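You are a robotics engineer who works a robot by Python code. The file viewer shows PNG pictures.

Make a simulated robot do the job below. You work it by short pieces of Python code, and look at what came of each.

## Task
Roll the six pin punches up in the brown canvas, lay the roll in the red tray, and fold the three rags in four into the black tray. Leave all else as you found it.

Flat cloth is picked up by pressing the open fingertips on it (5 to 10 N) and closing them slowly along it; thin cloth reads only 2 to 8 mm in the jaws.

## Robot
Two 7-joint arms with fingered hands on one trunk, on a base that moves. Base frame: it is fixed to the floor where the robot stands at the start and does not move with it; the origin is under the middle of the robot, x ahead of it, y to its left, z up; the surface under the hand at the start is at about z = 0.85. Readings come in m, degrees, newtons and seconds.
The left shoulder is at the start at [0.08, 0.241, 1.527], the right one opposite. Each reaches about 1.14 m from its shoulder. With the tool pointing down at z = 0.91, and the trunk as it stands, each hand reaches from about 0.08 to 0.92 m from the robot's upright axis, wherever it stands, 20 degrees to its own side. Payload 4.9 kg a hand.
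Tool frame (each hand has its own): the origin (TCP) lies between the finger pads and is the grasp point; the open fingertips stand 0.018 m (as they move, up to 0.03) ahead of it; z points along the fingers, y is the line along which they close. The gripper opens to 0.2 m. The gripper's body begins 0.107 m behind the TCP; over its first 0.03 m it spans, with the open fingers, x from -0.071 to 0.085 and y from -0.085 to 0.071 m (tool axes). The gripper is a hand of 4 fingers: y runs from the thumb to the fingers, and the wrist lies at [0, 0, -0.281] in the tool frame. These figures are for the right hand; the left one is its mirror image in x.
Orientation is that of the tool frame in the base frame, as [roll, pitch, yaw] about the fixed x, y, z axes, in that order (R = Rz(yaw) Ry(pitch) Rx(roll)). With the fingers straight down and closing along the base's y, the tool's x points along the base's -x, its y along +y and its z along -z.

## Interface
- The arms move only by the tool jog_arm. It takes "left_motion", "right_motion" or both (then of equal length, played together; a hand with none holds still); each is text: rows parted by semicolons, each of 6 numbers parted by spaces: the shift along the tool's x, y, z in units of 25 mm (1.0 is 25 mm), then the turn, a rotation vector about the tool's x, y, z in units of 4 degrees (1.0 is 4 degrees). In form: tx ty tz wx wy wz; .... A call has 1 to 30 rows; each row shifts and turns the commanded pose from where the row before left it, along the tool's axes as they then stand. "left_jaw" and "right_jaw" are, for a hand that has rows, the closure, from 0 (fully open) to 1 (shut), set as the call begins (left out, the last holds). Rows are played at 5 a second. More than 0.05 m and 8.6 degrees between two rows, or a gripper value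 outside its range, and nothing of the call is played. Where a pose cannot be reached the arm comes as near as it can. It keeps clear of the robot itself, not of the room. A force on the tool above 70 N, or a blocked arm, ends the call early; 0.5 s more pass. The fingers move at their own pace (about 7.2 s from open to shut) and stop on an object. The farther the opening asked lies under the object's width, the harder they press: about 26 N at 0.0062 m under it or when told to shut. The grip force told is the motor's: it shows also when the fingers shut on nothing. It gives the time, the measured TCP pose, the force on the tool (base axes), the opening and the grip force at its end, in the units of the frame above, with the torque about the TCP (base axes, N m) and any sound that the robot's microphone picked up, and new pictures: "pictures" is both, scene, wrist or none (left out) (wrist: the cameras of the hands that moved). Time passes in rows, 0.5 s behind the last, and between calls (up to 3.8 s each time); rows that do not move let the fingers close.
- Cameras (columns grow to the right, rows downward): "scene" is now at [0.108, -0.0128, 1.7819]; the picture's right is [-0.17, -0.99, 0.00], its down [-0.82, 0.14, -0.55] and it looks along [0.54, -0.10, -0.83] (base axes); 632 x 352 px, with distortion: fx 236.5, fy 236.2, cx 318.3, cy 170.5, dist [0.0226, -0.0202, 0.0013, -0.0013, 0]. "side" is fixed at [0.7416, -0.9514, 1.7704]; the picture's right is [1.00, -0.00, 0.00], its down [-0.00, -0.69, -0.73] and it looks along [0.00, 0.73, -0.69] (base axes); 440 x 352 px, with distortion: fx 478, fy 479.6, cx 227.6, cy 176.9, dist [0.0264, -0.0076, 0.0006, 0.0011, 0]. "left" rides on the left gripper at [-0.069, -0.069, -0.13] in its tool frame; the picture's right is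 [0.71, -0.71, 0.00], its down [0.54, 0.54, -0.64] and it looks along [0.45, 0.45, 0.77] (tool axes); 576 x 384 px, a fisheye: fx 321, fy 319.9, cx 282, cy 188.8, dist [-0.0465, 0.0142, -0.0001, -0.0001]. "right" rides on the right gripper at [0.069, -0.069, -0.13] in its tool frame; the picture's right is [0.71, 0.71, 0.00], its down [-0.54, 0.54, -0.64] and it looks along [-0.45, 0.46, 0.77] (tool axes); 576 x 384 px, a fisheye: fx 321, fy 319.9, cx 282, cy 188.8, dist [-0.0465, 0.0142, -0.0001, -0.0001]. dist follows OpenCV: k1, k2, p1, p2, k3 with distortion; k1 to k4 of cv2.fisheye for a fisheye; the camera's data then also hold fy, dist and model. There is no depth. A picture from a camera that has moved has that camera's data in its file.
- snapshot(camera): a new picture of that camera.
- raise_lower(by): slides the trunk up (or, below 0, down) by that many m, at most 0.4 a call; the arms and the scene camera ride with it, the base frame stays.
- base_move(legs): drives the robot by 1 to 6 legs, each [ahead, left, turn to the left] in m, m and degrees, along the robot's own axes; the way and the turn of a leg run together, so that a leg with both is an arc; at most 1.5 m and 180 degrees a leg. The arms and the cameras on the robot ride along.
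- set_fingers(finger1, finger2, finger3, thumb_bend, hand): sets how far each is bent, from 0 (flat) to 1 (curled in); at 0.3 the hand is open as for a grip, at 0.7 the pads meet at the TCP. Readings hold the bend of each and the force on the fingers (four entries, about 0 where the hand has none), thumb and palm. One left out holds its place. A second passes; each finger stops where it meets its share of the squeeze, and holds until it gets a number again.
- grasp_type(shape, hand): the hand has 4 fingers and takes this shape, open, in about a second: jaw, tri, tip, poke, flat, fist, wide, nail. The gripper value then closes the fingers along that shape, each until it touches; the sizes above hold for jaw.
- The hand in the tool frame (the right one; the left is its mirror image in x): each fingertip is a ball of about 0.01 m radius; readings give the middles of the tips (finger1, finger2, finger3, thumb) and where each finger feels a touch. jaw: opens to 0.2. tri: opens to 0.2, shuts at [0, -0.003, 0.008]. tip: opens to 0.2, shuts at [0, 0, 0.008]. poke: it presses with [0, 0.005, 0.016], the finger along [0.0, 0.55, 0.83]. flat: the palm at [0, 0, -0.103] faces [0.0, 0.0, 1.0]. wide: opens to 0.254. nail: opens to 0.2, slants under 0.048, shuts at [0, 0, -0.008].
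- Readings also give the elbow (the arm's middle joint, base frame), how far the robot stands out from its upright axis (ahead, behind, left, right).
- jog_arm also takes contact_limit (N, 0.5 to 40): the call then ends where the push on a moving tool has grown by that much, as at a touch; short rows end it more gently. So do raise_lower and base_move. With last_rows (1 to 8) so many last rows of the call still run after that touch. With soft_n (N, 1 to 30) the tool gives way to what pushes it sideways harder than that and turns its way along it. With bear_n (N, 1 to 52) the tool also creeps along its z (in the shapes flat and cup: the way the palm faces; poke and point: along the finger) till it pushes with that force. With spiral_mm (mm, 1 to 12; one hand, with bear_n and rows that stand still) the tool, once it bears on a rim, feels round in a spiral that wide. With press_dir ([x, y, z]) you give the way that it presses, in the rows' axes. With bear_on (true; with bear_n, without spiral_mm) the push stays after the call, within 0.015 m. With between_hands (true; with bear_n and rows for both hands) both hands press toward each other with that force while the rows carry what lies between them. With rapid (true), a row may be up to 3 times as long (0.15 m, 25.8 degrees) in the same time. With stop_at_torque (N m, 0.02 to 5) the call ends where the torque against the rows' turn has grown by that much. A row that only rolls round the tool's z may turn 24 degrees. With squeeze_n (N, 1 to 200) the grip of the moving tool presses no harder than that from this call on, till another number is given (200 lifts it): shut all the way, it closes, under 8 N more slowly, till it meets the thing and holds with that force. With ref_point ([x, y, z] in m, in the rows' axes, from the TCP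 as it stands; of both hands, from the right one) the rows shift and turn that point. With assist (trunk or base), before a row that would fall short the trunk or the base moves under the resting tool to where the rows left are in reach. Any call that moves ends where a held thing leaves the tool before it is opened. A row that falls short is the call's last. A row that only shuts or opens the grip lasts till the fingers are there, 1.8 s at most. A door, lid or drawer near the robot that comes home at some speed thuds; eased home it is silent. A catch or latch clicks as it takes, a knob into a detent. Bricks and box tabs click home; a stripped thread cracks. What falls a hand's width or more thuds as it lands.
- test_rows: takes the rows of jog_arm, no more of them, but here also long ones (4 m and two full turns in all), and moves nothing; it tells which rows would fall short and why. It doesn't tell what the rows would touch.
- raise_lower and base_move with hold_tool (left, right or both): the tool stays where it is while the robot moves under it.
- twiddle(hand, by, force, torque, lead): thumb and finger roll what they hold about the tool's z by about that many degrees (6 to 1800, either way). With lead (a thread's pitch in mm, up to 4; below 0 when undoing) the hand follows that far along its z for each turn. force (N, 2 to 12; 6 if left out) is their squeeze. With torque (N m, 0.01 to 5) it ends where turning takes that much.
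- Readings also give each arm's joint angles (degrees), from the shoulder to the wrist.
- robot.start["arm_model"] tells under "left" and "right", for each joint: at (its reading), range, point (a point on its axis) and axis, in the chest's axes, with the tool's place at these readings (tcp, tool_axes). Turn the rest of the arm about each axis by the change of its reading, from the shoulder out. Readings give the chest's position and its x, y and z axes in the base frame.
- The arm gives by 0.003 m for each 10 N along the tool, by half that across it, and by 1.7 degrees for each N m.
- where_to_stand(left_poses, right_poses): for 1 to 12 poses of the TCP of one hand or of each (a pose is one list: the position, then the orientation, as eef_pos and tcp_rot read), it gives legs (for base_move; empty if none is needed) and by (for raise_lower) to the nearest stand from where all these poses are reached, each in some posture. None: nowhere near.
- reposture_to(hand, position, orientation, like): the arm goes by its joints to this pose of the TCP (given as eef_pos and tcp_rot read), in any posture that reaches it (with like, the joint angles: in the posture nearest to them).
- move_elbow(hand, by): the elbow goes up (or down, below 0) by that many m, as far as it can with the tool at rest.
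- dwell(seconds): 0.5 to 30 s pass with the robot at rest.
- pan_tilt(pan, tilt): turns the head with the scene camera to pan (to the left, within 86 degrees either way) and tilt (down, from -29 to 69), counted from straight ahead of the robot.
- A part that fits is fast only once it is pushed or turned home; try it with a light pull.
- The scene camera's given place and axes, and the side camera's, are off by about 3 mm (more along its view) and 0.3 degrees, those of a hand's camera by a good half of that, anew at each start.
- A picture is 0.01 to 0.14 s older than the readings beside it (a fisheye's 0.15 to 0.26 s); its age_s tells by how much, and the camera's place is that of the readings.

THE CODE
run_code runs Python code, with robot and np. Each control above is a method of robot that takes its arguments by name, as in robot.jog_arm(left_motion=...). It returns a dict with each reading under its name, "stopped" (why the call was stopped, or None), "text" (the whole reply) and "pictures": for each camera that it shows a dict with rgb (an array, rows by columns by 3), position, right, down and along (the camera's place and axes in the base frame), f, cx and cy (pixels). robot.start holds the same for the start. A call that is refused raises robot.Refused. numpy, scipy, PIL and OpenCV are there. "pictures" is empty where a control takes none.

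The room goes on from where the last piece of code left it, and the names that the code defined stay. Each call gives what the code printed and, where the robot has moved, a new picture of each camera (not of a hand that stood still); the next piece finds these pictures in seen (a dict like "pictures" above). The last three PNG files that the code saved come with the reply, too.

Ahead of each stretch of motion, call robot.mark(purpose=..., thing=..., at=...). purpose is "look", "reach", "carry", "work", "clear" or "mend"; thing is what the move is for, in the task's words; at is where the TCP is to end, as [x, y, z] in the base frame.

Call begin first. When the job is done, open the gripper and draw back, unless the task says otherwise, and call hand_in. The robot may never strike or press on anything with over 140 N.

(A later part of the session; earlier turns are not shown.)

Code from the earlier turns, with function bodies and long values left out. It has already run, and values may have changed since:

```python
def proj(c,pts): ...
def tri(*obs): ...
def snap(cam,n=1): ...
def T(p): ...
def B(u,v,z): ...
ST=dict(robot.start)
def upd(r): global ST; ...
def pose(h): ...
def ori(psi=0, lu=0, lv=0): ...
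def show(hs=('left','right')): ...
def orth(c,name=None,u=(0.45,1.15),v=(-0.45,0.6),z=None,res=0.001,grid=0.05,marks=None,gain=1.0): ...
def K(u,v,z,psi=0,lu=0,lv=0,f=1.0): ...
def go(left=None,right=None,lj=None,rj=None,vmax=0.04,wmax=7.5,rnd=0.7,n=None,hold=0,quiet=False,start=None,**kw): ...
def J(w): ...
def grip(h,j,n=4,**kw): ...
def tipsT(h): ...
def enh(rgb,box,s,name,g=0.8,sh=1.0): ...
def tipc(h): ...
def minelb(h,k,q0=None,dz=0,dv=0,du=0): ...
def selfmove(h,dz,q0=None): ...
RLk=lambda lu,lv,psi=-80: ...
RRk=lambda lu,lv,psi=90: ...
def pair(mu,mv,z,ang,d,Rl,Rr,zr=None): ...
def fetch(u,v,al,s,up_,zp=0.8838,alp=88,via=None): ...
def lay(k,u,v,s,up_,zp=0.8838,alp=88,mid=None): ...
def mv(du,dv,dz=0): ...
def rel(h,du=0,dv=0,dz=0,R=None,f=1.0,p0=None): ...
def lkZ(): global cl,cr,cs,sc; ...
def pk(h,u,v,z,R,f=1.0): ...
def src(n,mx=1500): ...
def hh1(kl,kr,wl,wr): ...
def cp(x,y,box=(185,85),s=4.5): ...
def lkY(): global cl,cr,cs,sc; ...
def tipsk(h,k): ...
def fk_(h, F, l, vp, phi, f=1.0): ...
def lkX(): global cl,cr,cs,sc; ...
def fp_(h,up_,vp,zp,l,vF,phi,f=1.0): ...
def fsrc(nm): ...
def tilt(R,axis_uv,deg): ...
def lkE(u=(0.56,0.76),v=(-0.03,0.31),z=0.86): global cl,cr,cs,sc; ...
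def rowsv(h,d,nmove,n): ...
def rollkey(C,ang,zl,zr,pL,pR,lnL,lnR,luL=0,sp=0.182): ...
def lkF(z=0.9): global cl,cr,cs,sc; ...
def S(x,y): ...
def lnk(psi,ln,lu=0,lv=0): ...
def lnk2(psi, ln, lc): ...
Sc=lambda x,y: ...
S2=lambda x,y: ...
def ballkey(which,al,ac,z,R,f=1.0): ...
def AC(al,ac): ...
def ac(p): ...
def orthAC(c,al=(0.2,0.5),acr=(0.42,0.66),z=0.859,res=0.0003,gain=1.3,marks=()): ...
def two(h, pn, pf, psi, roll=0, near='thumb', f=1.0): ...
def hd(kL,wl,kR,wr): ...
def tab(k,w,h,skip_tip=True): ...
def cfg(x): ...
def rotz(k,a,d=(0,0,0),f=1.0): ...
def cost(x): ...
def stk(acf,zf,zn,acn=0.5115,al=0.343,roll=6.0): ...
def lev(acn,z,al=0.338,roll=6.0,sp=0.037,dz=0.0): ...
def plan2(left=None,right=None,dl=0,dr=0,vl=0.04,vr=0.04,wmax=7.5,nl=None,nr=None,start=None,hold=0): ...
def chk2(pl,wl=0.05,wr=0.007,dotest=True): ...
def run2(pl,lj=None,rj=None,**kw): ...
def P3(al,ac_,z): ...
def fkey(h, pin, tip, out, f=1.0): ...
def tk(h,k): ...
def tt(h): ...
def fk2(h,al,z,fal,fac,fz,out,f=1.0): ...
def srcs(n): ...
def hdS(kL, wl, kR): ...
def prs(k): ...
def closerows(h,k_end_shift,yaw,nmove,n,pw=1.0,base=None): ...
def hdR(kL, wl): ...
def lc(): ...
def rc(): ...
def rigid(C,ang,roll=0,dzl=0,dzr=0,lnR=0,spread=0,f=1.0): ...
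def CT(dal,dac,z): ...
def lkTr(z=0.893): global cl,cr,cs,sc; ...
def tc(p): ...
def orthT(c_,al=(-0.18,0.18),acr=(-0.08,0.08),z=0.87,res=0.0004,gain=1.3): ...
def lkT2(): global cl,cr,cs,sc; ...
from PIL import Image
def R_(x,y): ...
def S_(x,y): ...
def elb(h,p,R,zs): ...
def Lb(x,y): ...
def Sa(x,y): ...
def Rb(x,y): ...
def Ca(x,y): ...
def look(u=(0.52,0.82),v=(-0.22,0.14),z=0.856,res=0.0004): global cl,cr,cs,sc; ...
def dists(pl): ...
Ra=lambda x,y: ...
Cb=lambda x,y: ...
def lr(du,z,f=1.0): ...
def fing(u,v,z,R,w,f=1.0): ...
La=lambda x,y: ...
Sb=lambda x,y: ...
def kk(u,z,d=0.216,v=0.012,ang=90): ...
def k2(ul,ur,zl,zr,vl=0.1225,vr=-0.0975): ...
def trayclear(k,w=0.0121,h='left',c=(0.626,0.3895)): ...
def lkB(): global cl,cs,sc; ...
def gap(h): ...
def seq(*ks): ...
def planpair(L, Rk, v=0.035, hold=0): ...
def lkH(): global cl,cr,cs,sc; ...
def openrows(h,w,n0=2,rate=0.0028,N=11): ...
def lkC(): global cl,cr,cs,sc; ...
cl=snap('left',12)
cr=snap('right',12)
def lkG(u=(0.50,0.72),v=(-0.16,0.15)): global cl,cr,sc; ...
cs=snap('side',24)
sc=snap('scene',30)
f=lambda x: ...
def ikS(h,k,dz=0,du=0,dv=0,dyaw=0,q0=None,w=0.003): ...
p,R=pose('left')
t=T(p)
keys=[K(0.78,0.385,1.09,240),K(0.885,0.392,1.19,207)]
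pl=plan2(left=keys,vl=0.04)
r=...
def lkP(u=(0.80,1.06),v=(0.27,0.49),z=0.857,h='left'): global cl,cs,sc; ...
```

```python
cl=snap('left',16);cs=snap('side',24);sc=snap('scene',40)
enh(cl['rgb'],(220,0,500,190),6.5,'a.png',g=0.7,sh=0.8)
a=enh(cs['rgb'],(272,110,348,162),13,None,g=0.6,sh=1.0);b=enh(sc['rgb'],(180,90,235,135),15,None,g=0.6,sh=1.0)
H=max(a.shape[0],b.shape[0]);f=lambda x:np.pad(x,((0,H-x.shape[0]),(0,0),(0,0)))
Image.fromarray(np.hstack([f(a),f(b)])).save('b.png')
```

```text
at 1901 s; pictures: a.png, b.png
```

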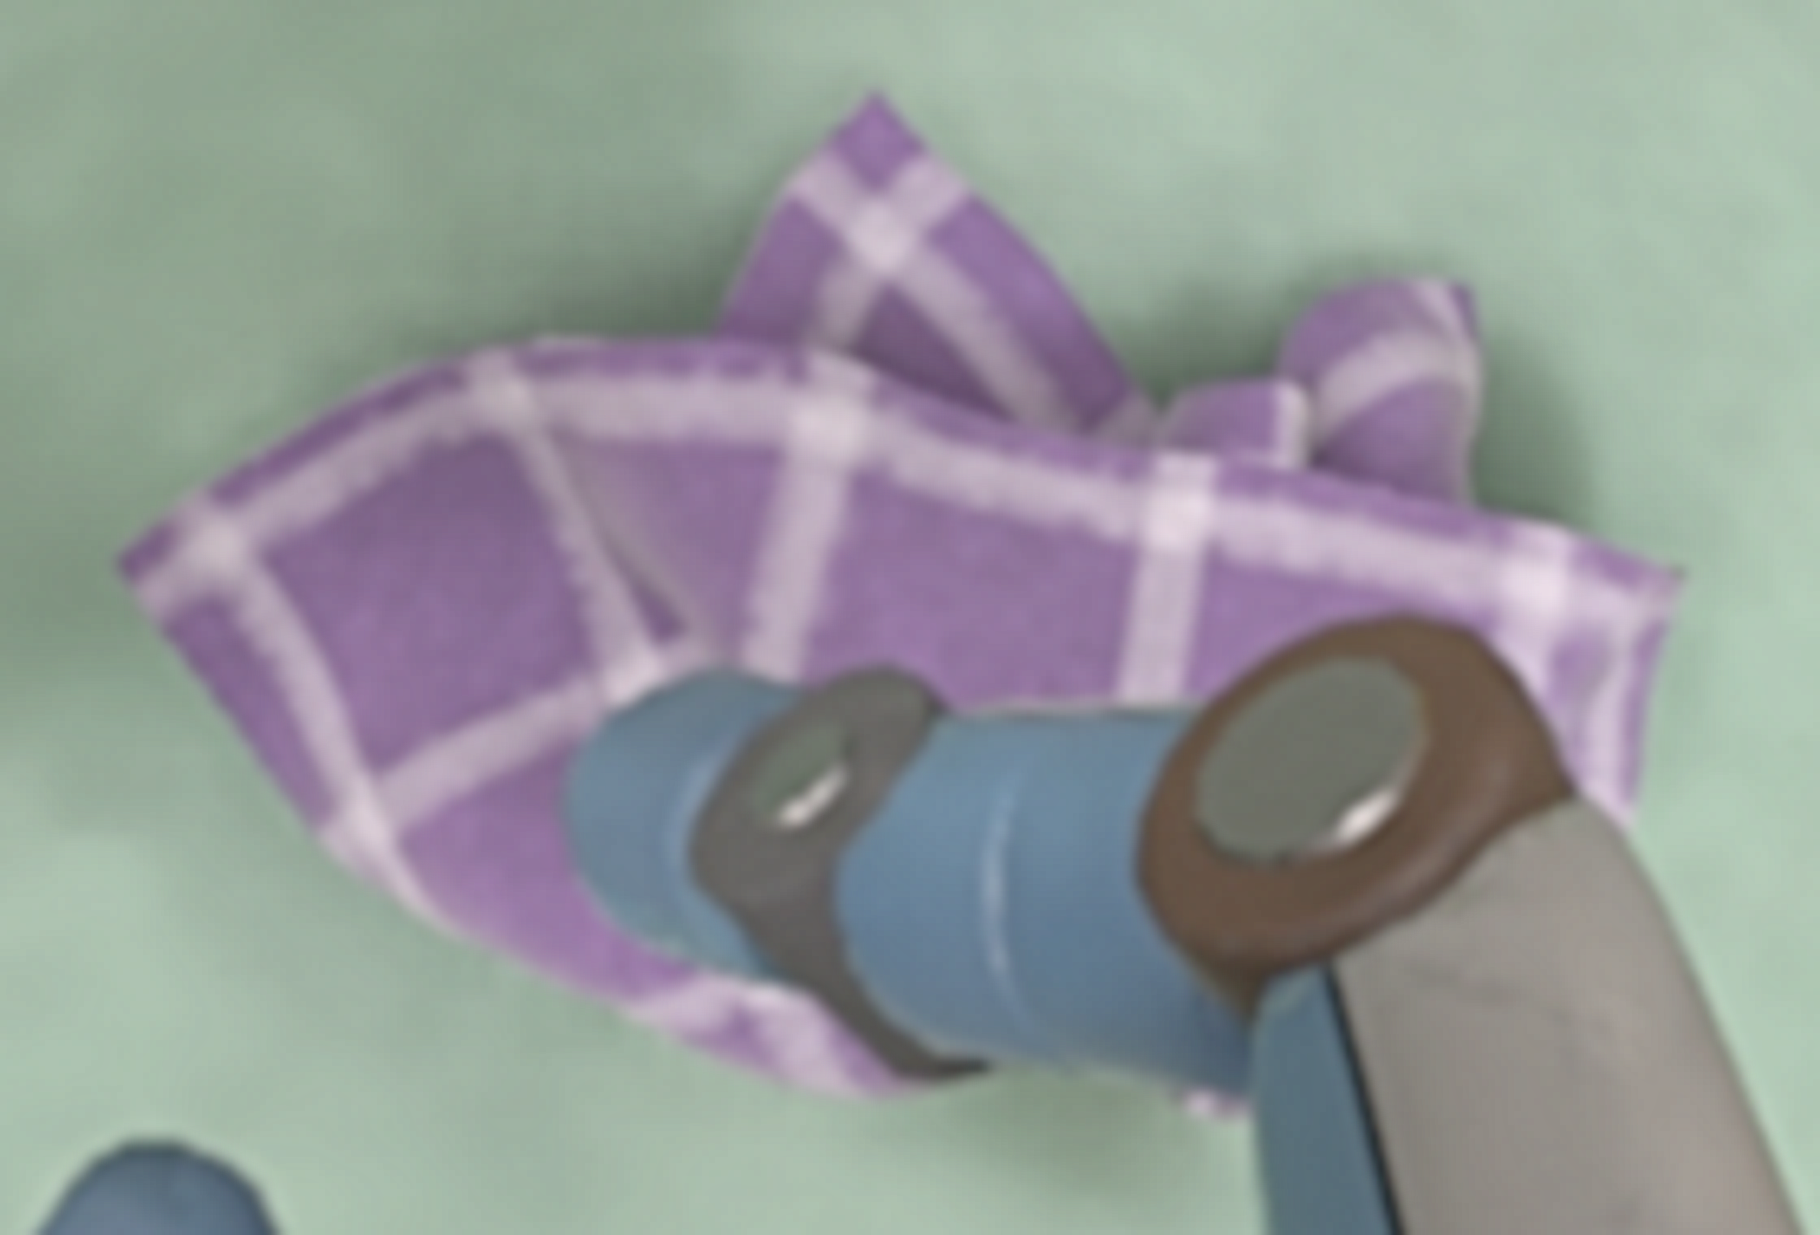

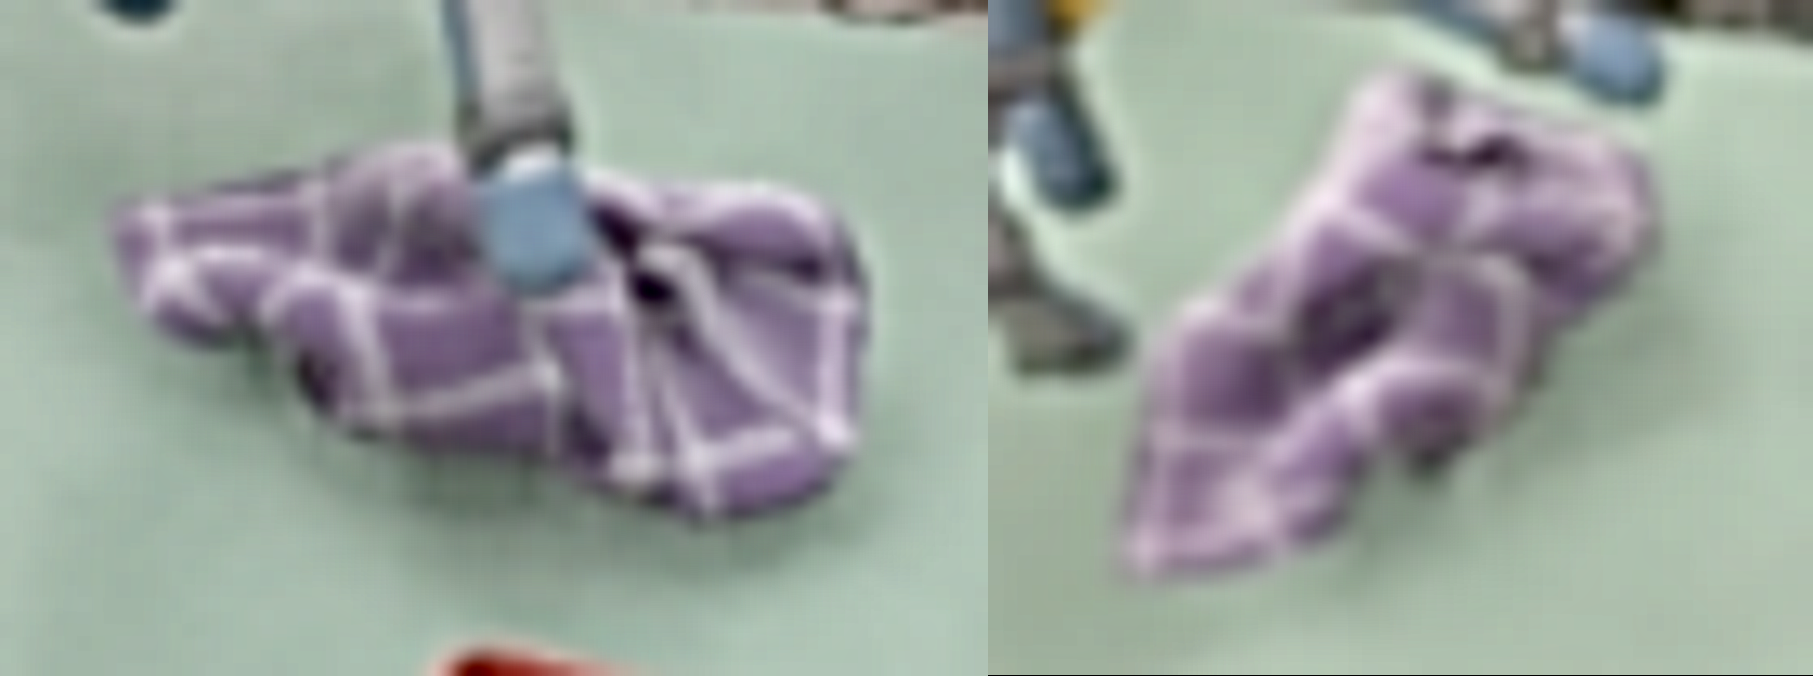

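```python
Rp=ori(201);w=0.026
k=fing(0.8685,0.3915,0.8597,Rp,w)
print(ikS('left',k))
k1=(k[0]+[0,0,0.035],Rp,0.8)
pl=plan2(left=[k1,(k[0],Rp,0.4)],vl=0.02,hold=1)
chk2(pl,w,0.053)
robot.mark(purpose='reach',thing='purple rag',at=list(k[0]))
r=run2(pl,lj=J(w))
print(tipsT('left'))
cl=snap('left',10);enh(cl['rgb'],(100,0,576,330),3.6,'a.png',g=0.7,sh=0.8);
Image.fromarray(orth(cl,None,u=(0.82,0.98),v=(0.32,0.47),z=0.855,res=0.0002,gain=1.2,grid=0.02,marks=tipsT('left'))).save('b.png')
```

```text
(array([  26.,   78.,  -92.,   35.,   84.,  -79., -167.]), np.float64(0.0), np.float64(0.0), array([0.4958, 0.2993, 1.2304]))
hand-hand [435, 435, 435, 436, 437, 438, 440, 441, 442, 443, 443]
left black,red,table,lf,bf [ 94.3  38.2  14.3  18.5 166.3] [9 7 9 7 7]
   elbow v 0.299 0.331 q [  26.   78.  -92.   35.   84.  -79. -167.]
every row is in reach
t 1904.0 stopped None
left uvz [0.8904 0.3996 0.87  ] psi,lu,lv [-159.2   -0.    -0.2] F [-0.6, -0.4, 4.9] w 0.0254 grip 0.0 ff [0.0, 0.0, 0.0, 0.0, 0.1, 0.0] 
    elbow [0.4862 0.311  1.23  ] q [28.2, 77.6, -90.2, 39.1, 82.0, -80.0, -165.7]
    err left [ 0.0004 -0.0001  0.0023] 0.3 rows 11
    ['stops so far: 1']
[array([0.8412, 0.5268, 0.8772]), array([0.8687, 0.3922, 0.8612]), array([0.9417, 0.2633, 0.8817]), array([0.9106, 0.4073, 0.8615])]
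at 1904 s; pictures: scene, left, side, a.png, b.png
```

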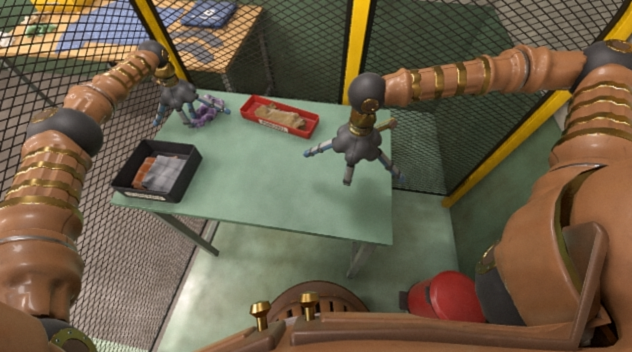

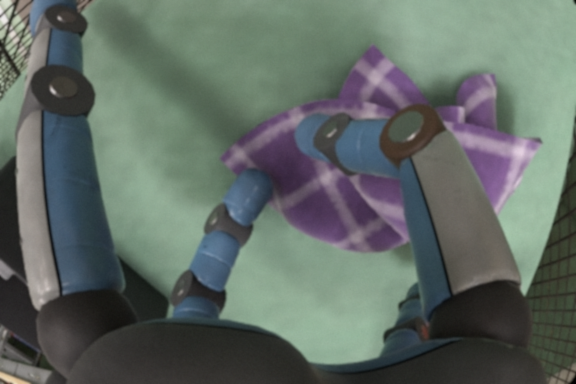

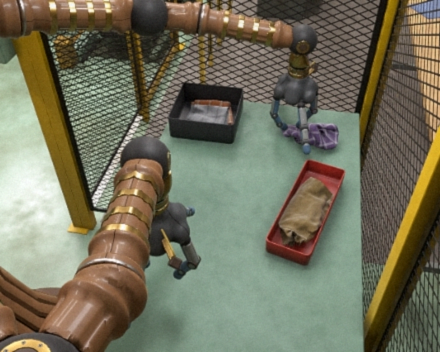

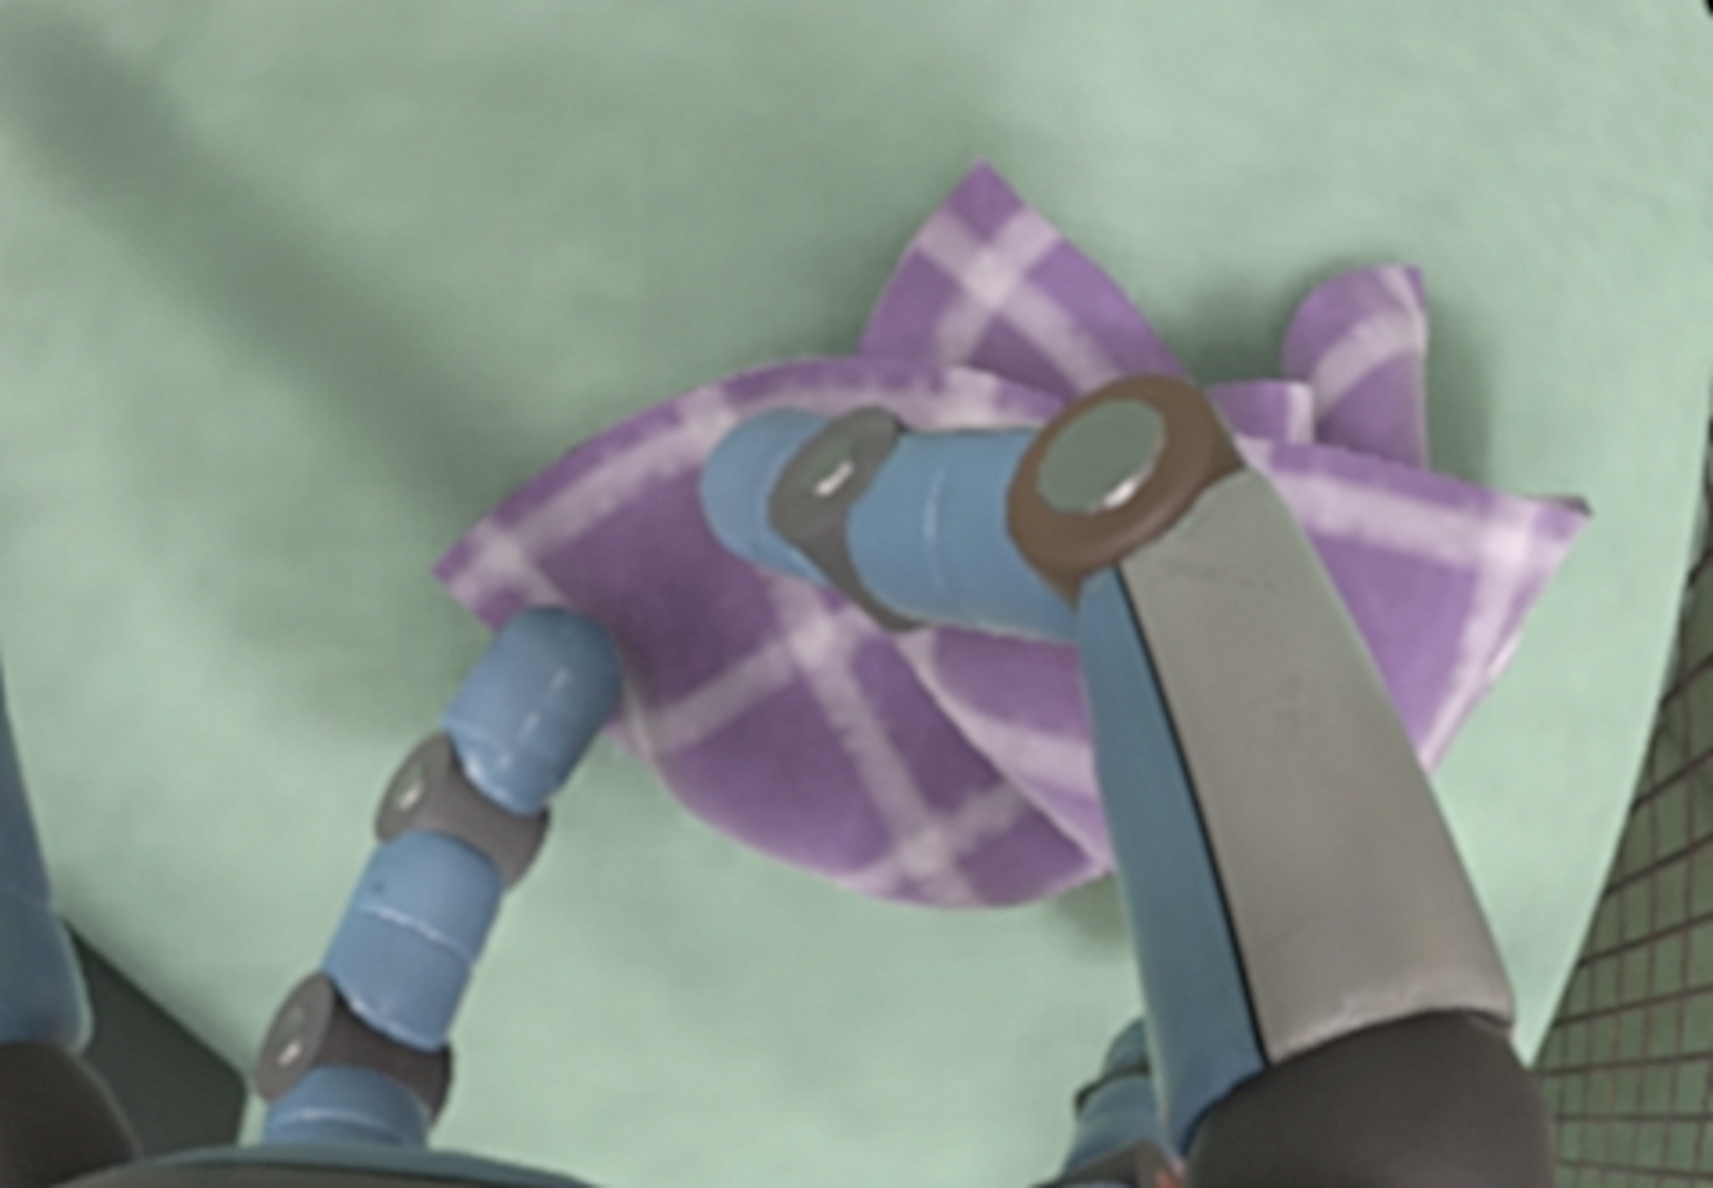

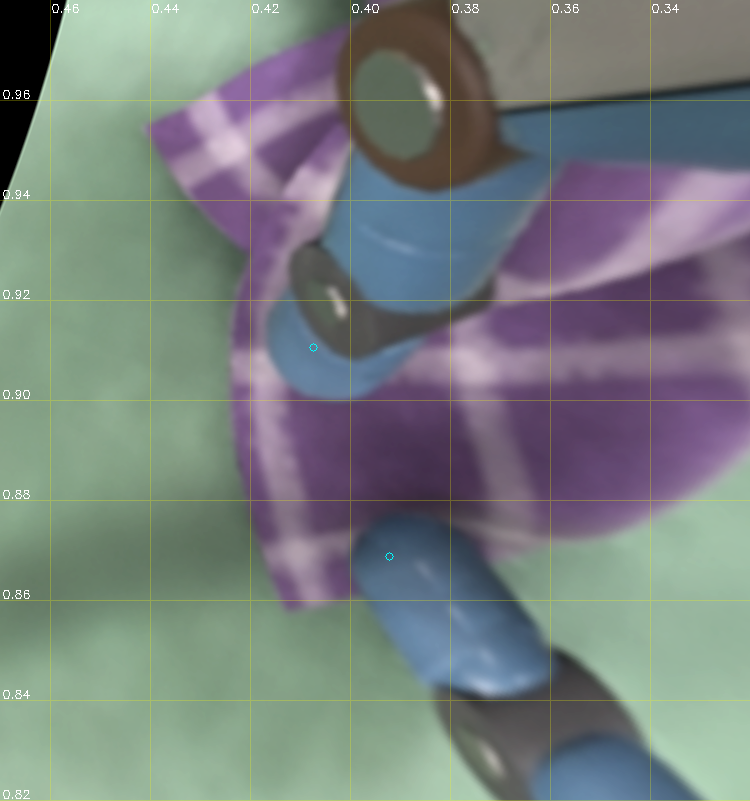

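```python
r=grip('left',1.0,9,bear_n=8)
print(gap('left'),tipsT('left'))
cl=snap('left',10);enh(cl['rgb'],(100,0,576,330),3.6,'a.png',g=0.7,sh=0.8);
```

```text
t 1907.1 stopped None
left uvz [0.8904 0.4002 0.8699] psi,lu,lv [-159.2   -0.    -0.2] F [-1.0, -3.0, 7.9] w 0.0 grip 25.6 ff [0.1, 0.1, 0.0, 0.0, 0.2, 0.0] 
    elbow [0.4876 0.3092 1.229 ] q [27.9, 77.5, -90.0, 38.6, 81.9, -80.0, -166.0]
   tips [[-0.1289, -0.0002, 0.0004], [0.0003, 0.009, 0.0083], [0.1238, 0.0004, 0.0044], [-0.0001, -0.0092, 0.0074]]
0.0182 [array([0.8448, 0.5207, 0.87  ]), array([0.8821, 0.3967, 0.8616]), array([0.934 , 0.2843, 0.8651]), array([0.899 , 0.4035, 0.8625])]
at 1907 s; pictures: scene, left, side, a.png
```

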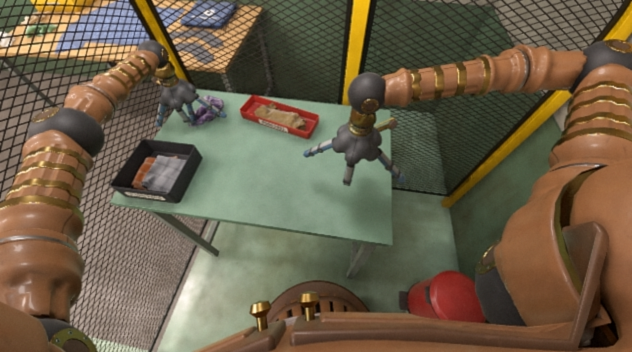

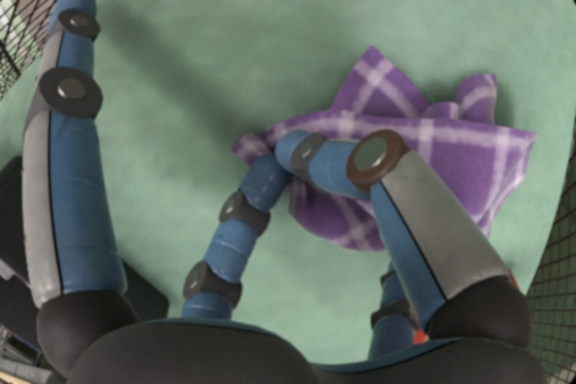

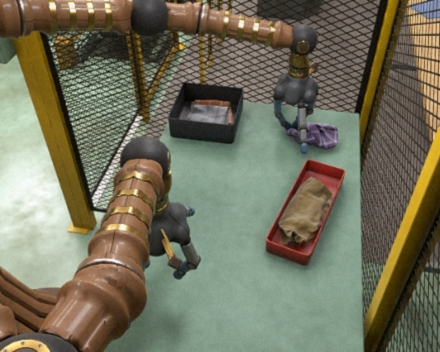

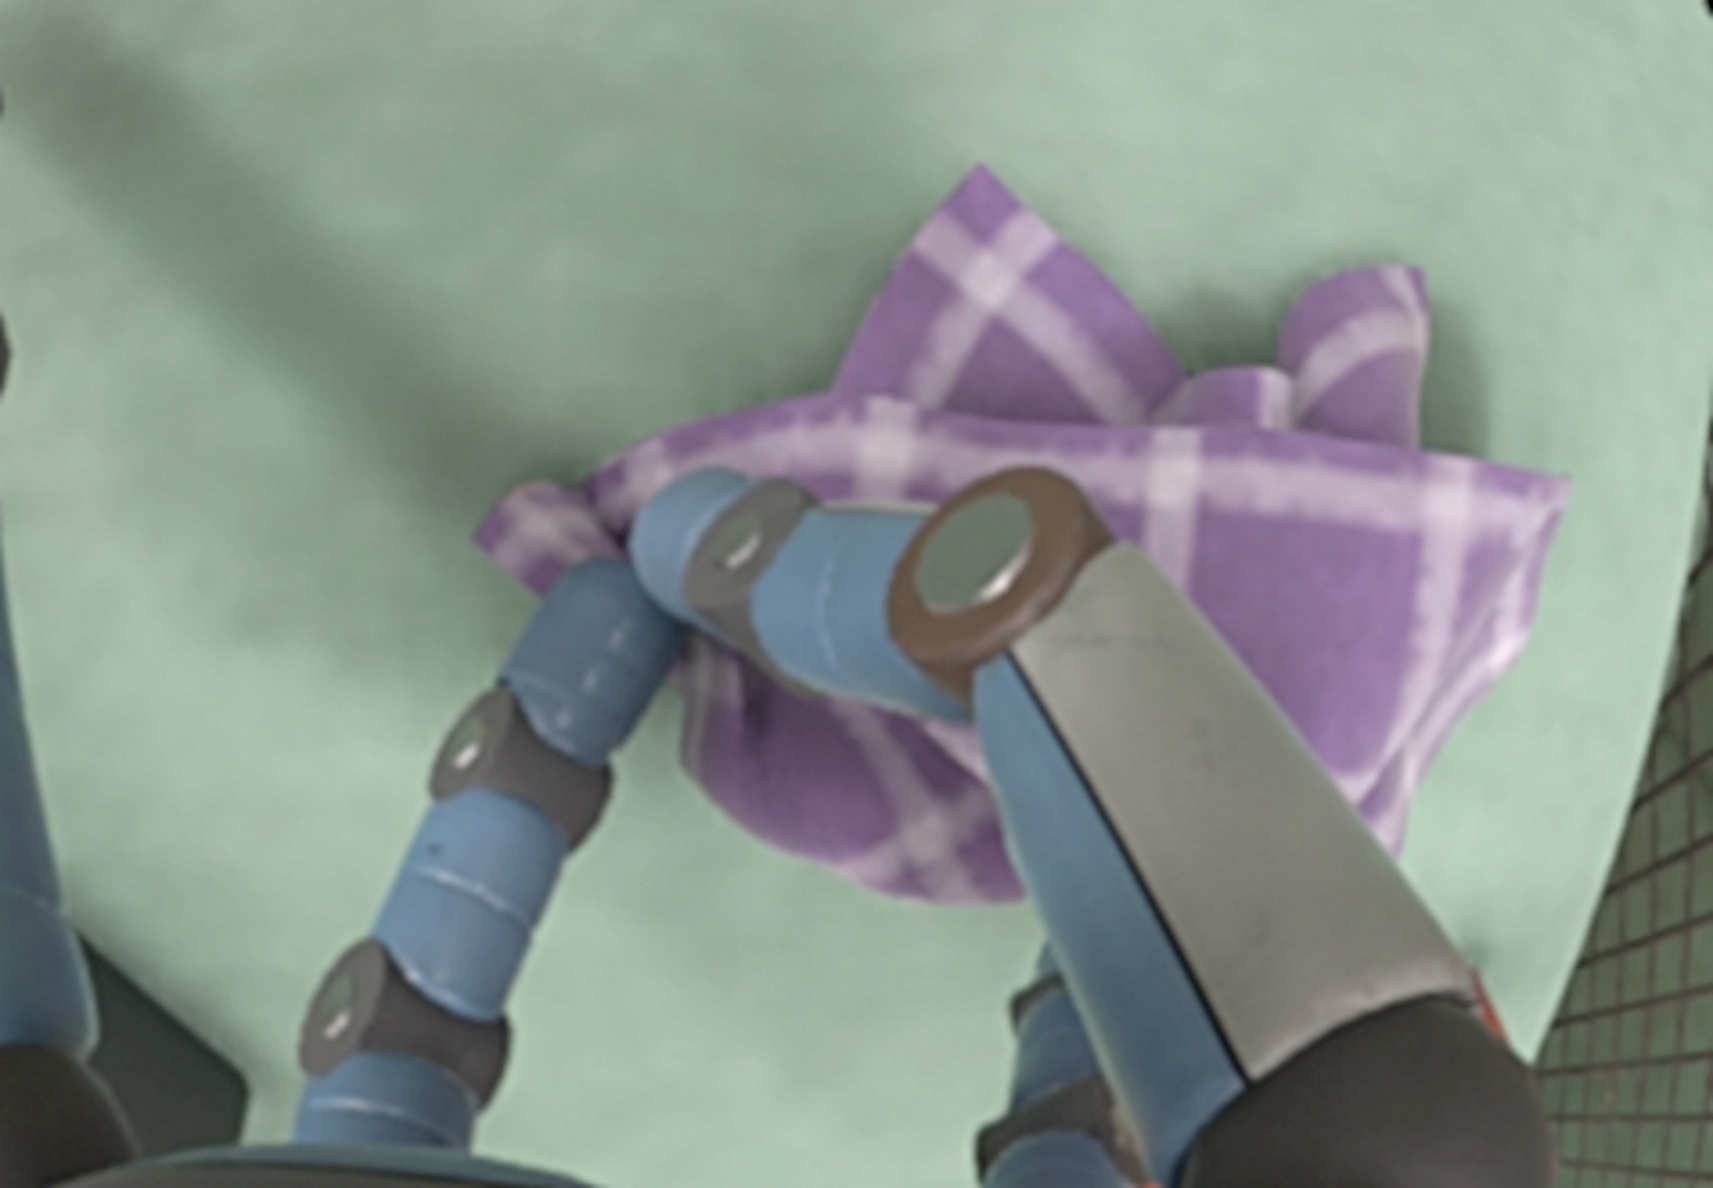

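```python
robot.mark(purpose='carry',thing='purple rag',at=list(B(0.89,0.40,1.11)))
r=upd(robot.raise_lower(by=0.24,hold_tool='right'));show()
print(gap('left'),ST['trunk travel left (down, up)'])
def lkV(h='left',dz=0.13):
    global cs,sc,cl
    cs=snap('side',12);sc=snap('scene',20);cl=snap(h,8)
    enh(cl['rgb'],(80,0,500,330),3.4,'a.png',g=0.7,sh=0.8)
    m=pose(h)[0]-[0,0,dz]
    x,y=proj(sc,m)[0].astype(int);a=enh(sc['rgb'],(x-48,y-45,x+48,y+45),10,None,g=0.7)
    x,y=proj(cs,m)[0].astype(int);b=enh(cs['rgb'],(x-60,y-64,x+60,y+64),900/128,None,g=0.7)
    Image.fromarray(np.hstack([a,b])).save('b.png')
lkV()
```

```text
t 1911.1 stopped None
left uvz [0.8905 0.4001 1.1047] psi,lu,lv [-159.2    0.1   -0.2] F [0.0, -0.5, -0.7] w 0.0 grip 26.0 ff [0.0, 0.0, 0.0, 0.0, 0.1, 0.0] 
    elbow [0.4854 0.3098 1.467 ] q [28.2, 77.1, -89.8, 39.0, 81.4, -79.9, -165.7]
right uvz [ 0.6699 -0.259   0.9732] psi,lu,lv [169.9   0.1   0.5] F [-1.3, 0.7, -1.0] w 0.0528 grip 0.0 ff [0.1, 0.0, 0.1, 0.0, 0.0, 0.0] 
    elbow [ 0.6798 -0.6367  1.427 ] q [50.9, 75.0, -125.6, 119.4, 57.2, -69.1, -72.1]
0.0173 [-0.584, 0.256]
at 1912 s; pictures: scene, left, side, a.png, b.png
```

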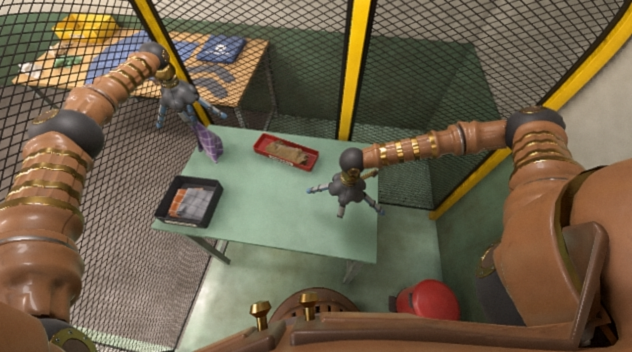

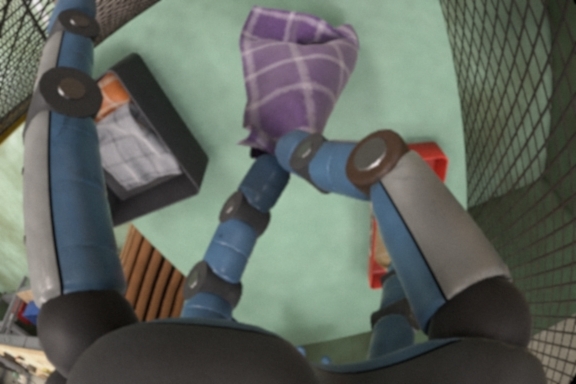

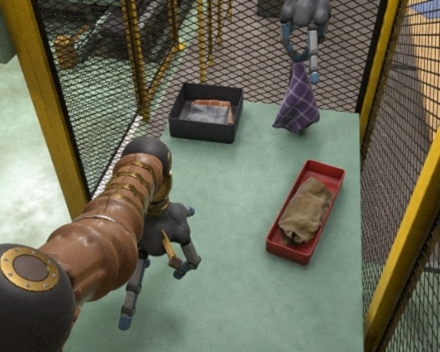

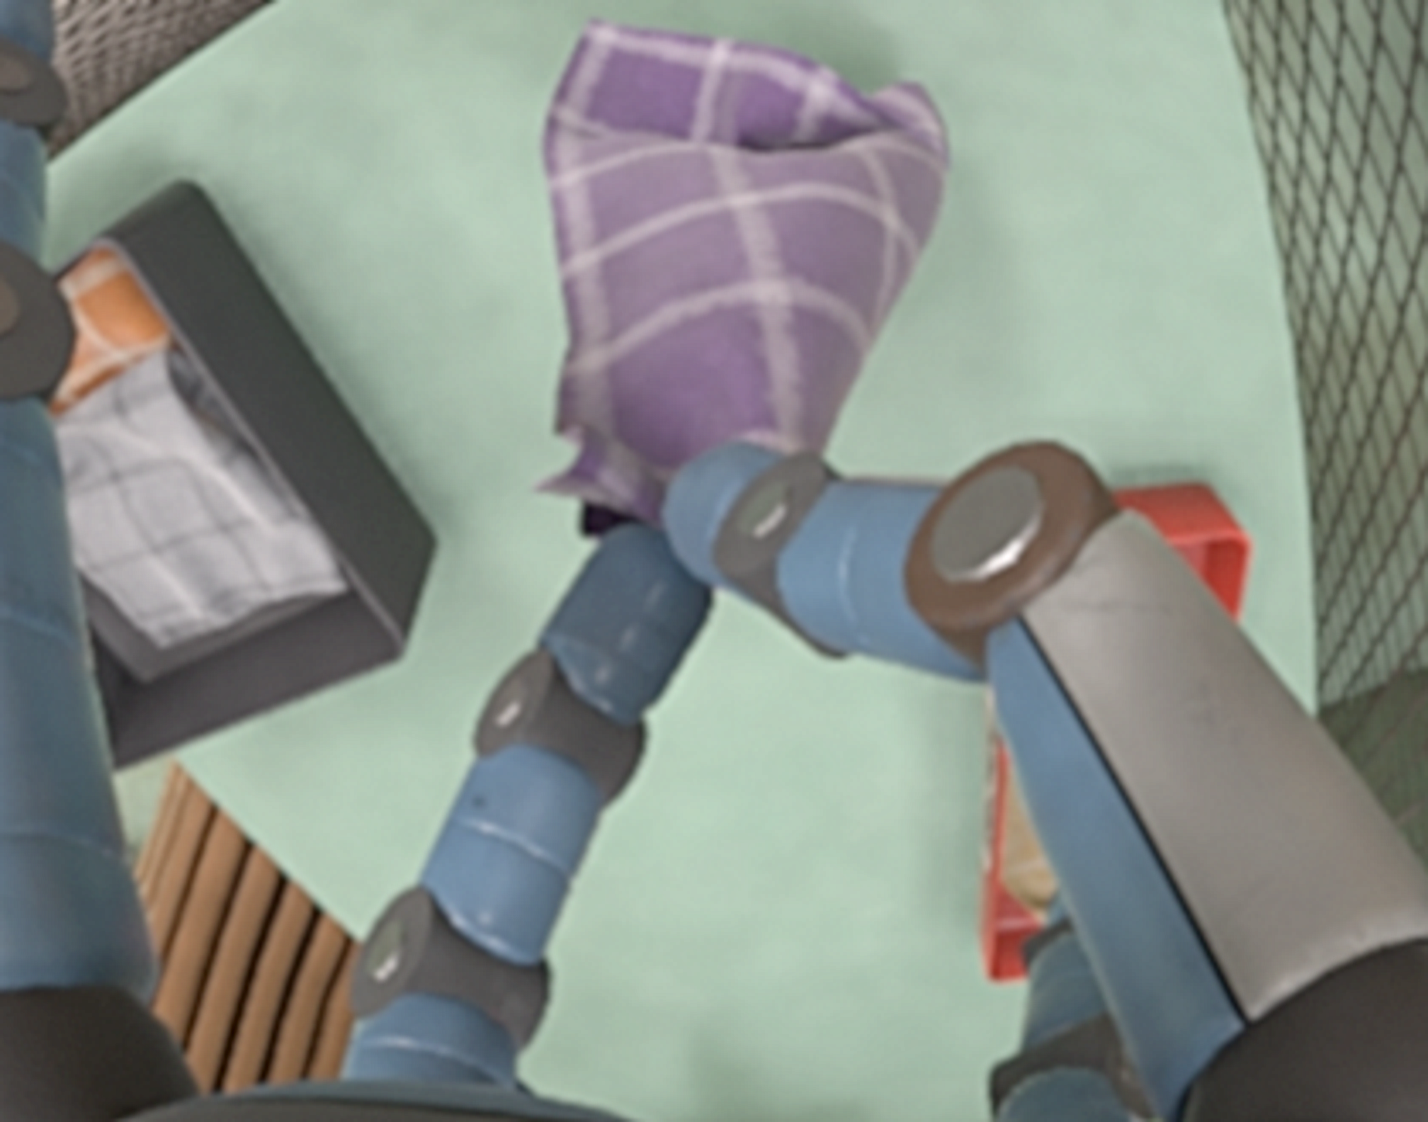

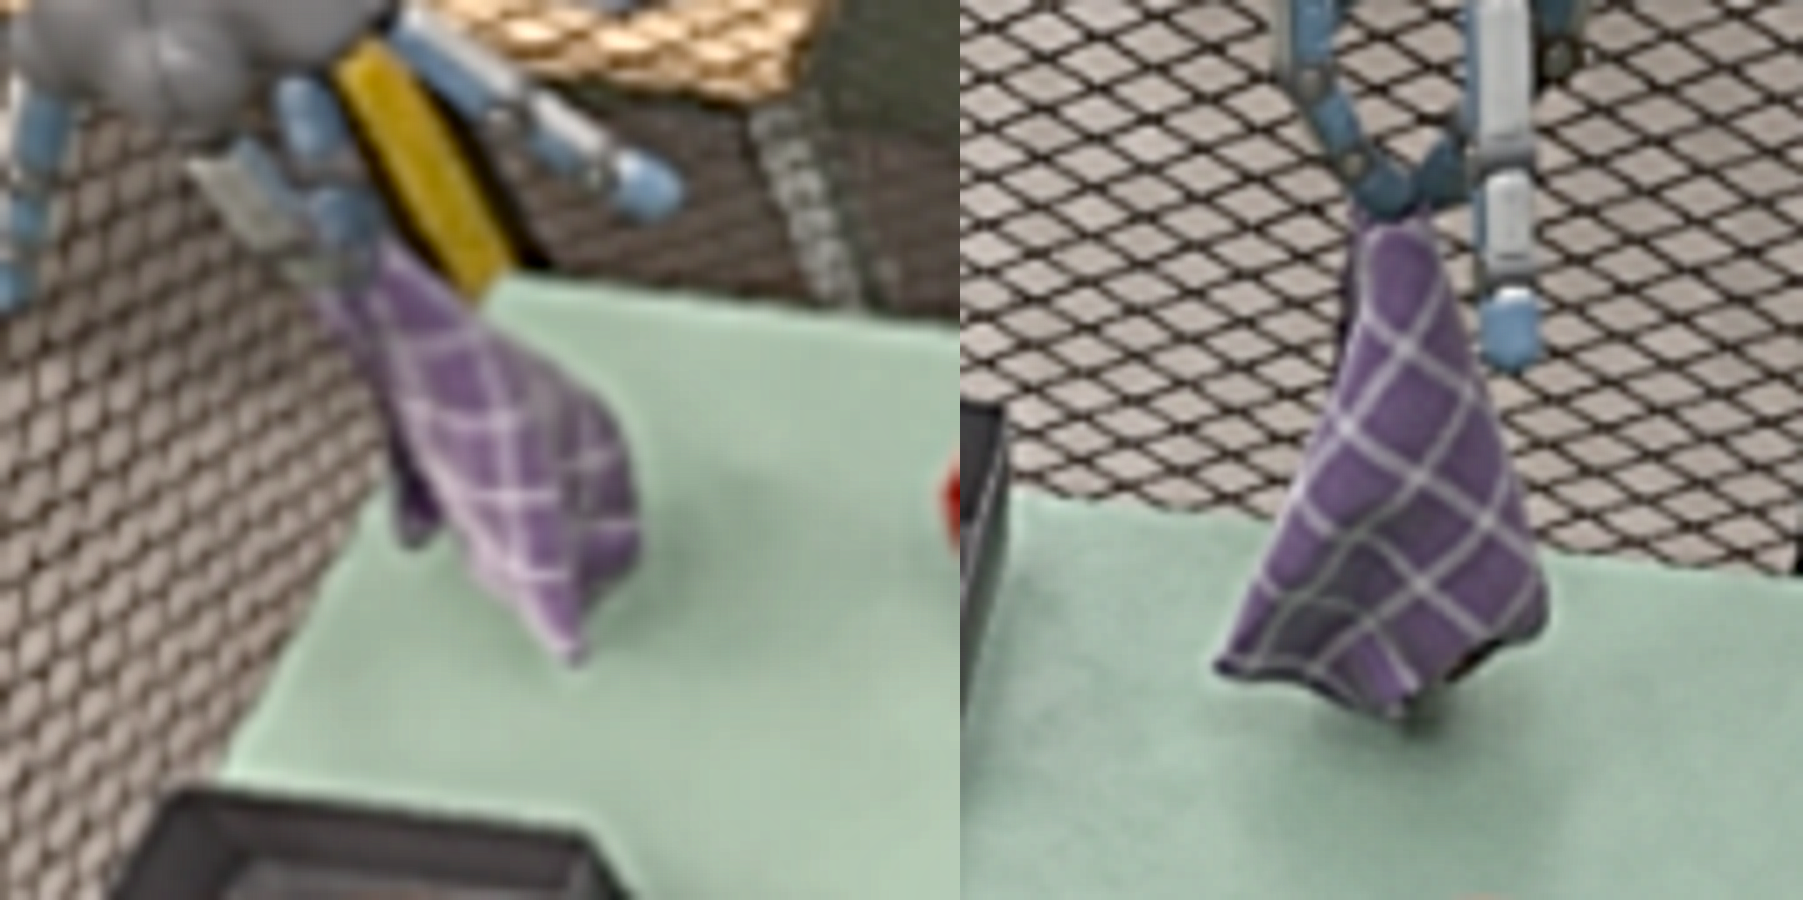

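```python
m=pose('left')[0]-[0,0,0.13]
xs,ys=proj(sc,m)[0].astype(int);xd,yd=proj(cs,m)[0].astype(int)
SC=lambda x,y:(sc,xs-48+x/10-0.5,ys-45+y/10-0.5)
SD=lambda x,y:(cs,xd-60+(x-960)/7.031-0.5,yd-64+y/7.031-0.5)
HC=lambda x,y:(cl,80+x/3.4-0.5,y/3.4-0.5)
def t3(n,*o):
    p,e=tri(*o);print(n,T(p),e,'dist from pinch',round(np.linalg.norm(p-pose('left')[0]+[0,0,.008]),3))
t3('B sc-side',SC(575,662),SD(1216,667))
t3('D sc-hand',SC(410,545),HC(592,20))
t3('D side-hand',SD(1216,667),HC(592,20))
t3('B hand?',SC(575,662),HC(585,532))
t3('B hand-side',SD(1216,667),HC(585,532))
t3('C',SD(1400,718),SC(590,615))
t3('bulge',SD(1545,625),HC(925,90))
for nm,p in(('below',B(0.89,0.40,0.851)),):
    print(proj(cl,p),proj(sc,p)-[xs-48,ys-45],(proj(cs,p)-[xd-60,yd-64])*7.03+[960,0])
```

```text
B sc-side [0.8319 0.3601 0.8958] [0.0068, 0.0068] dist from pinch 0.213
D sc-hand [0.8884 0.4666 0.9043] [0.0, 0.0] dist from pinch 0.204
D side-hand [0.8489 0.4608 0.8083] [0.0272, 0.0272] dist from pinch 0.298
B hand? [0.8136 0.3305 0.946 ] [0.0082, 0.0082] dist from pinch 0.183
B hand-side [0.8222 0.3142 0.9271] [0.0093, 0.0093] dist from pinch 0.202
C [0.9085 0.4106 0.832 ] [0.0009, 0.0009] dist from pinch 0.265
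bulge [0.9688 0.4054 0.8961] [0.0034, 0.0034] dist from pinch 0.215
[[282.44828753  47.01008648]] [[57.71048532 61.77362102]] [[1355.67057416  692.28826008]]
at 1912 s; pictures: none, as the robot has not moved
```

```python
keys=[K(0.875,0.36,1.135,201),K(0.83,0.15,1.14,196),K(0.795,-0.045,1.135,190)]
pl=plan2(left=keys,vl=0.028)
chk2(pl,0.007,0.053)
robot.mark(purpose='carry',thing='purple rag',at=list(keys[-1][0]))
r=run2(pl)
print(gap('left'))
def lkV(h='left',dz=0.13):
    global cs,sc,cl,cr,SC,SD,HC,HR
    cs=snap('side',12);sc=snap('scene',20);cl=snap('left',8);cr=snap('right',8)
    Image.fromarray(np.hstack([enh(c['rgb'],(0,0,576,384),1.72,None,g=0.7,sh=0.6) for c in(cl,cr)])).save('a.png')
    m=pose(h)[0]-[0,0,dz]
    xs,ys=proj(sc,m)[0].astype(int);a=enh(sc['rgb'],(xs-48,ys-45,xs+48,ys+45),10,None,g=0.7)
    xd,yd=proj(cs,m)[0].astype(int);b=enh(cs['rgb'],(xd-60,yd-64,xd+60,yd+64),900/128,None,g=0.7)
    Image.fromarray(np.hstack([a,b])).save('b.png')
    SC=lambda x,y:(sc,xs-48+x/10-0.5,ys-45+y/10-0.5)
    SD=lambda x,y:(cs,xd-60+(x-960)/7.031-0.5,yd-64+y/7.031-0.5)
    HC=lambda x,y:(cl,x/1.72-0.5,y/1.72-0.5);HR=lambda x,y:(cr,(x-990)/1.72-0.5,y/1.72-0.5)
lkV()
```

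```text
hand-hand [444, 431, 414, 392, 369, 346, 324, 304, 284, 264, 245, 225, 207, 185, 164, 145, 126, 108, 100]
left black,red,table,lf,bf [209.1 210.7 241.   25.5 171.4] [0 0 0 0 0]
   elbow v 0.262 0.348 q [  21.   75.  -94.   91.   75.  -87. -116.]
every row is in reach
t 1917.0 stopped None
left uvz [ 0.7934 -0.0452  1.1383] psi,lu,lv [-170.1   -0.     0.2] F [0.6, -1.1, -0.8] w 0.0 grip 26.1 ff [0.0, 0.1, 0.0, 0.0, 0.0, 0.0] 
    elbow [0.5145 0.2673 1.453 ] q [21.4, 75.8, -93.8, 93.2, 75.4, -86.8, -115.5]
    err left [-0.0016 -0.0002  0.0033] 0.22 rows 19
    ['stops so far: 1']
0.0173
at 1920 s; pictures: scene, left, side, a.png, b.png
```

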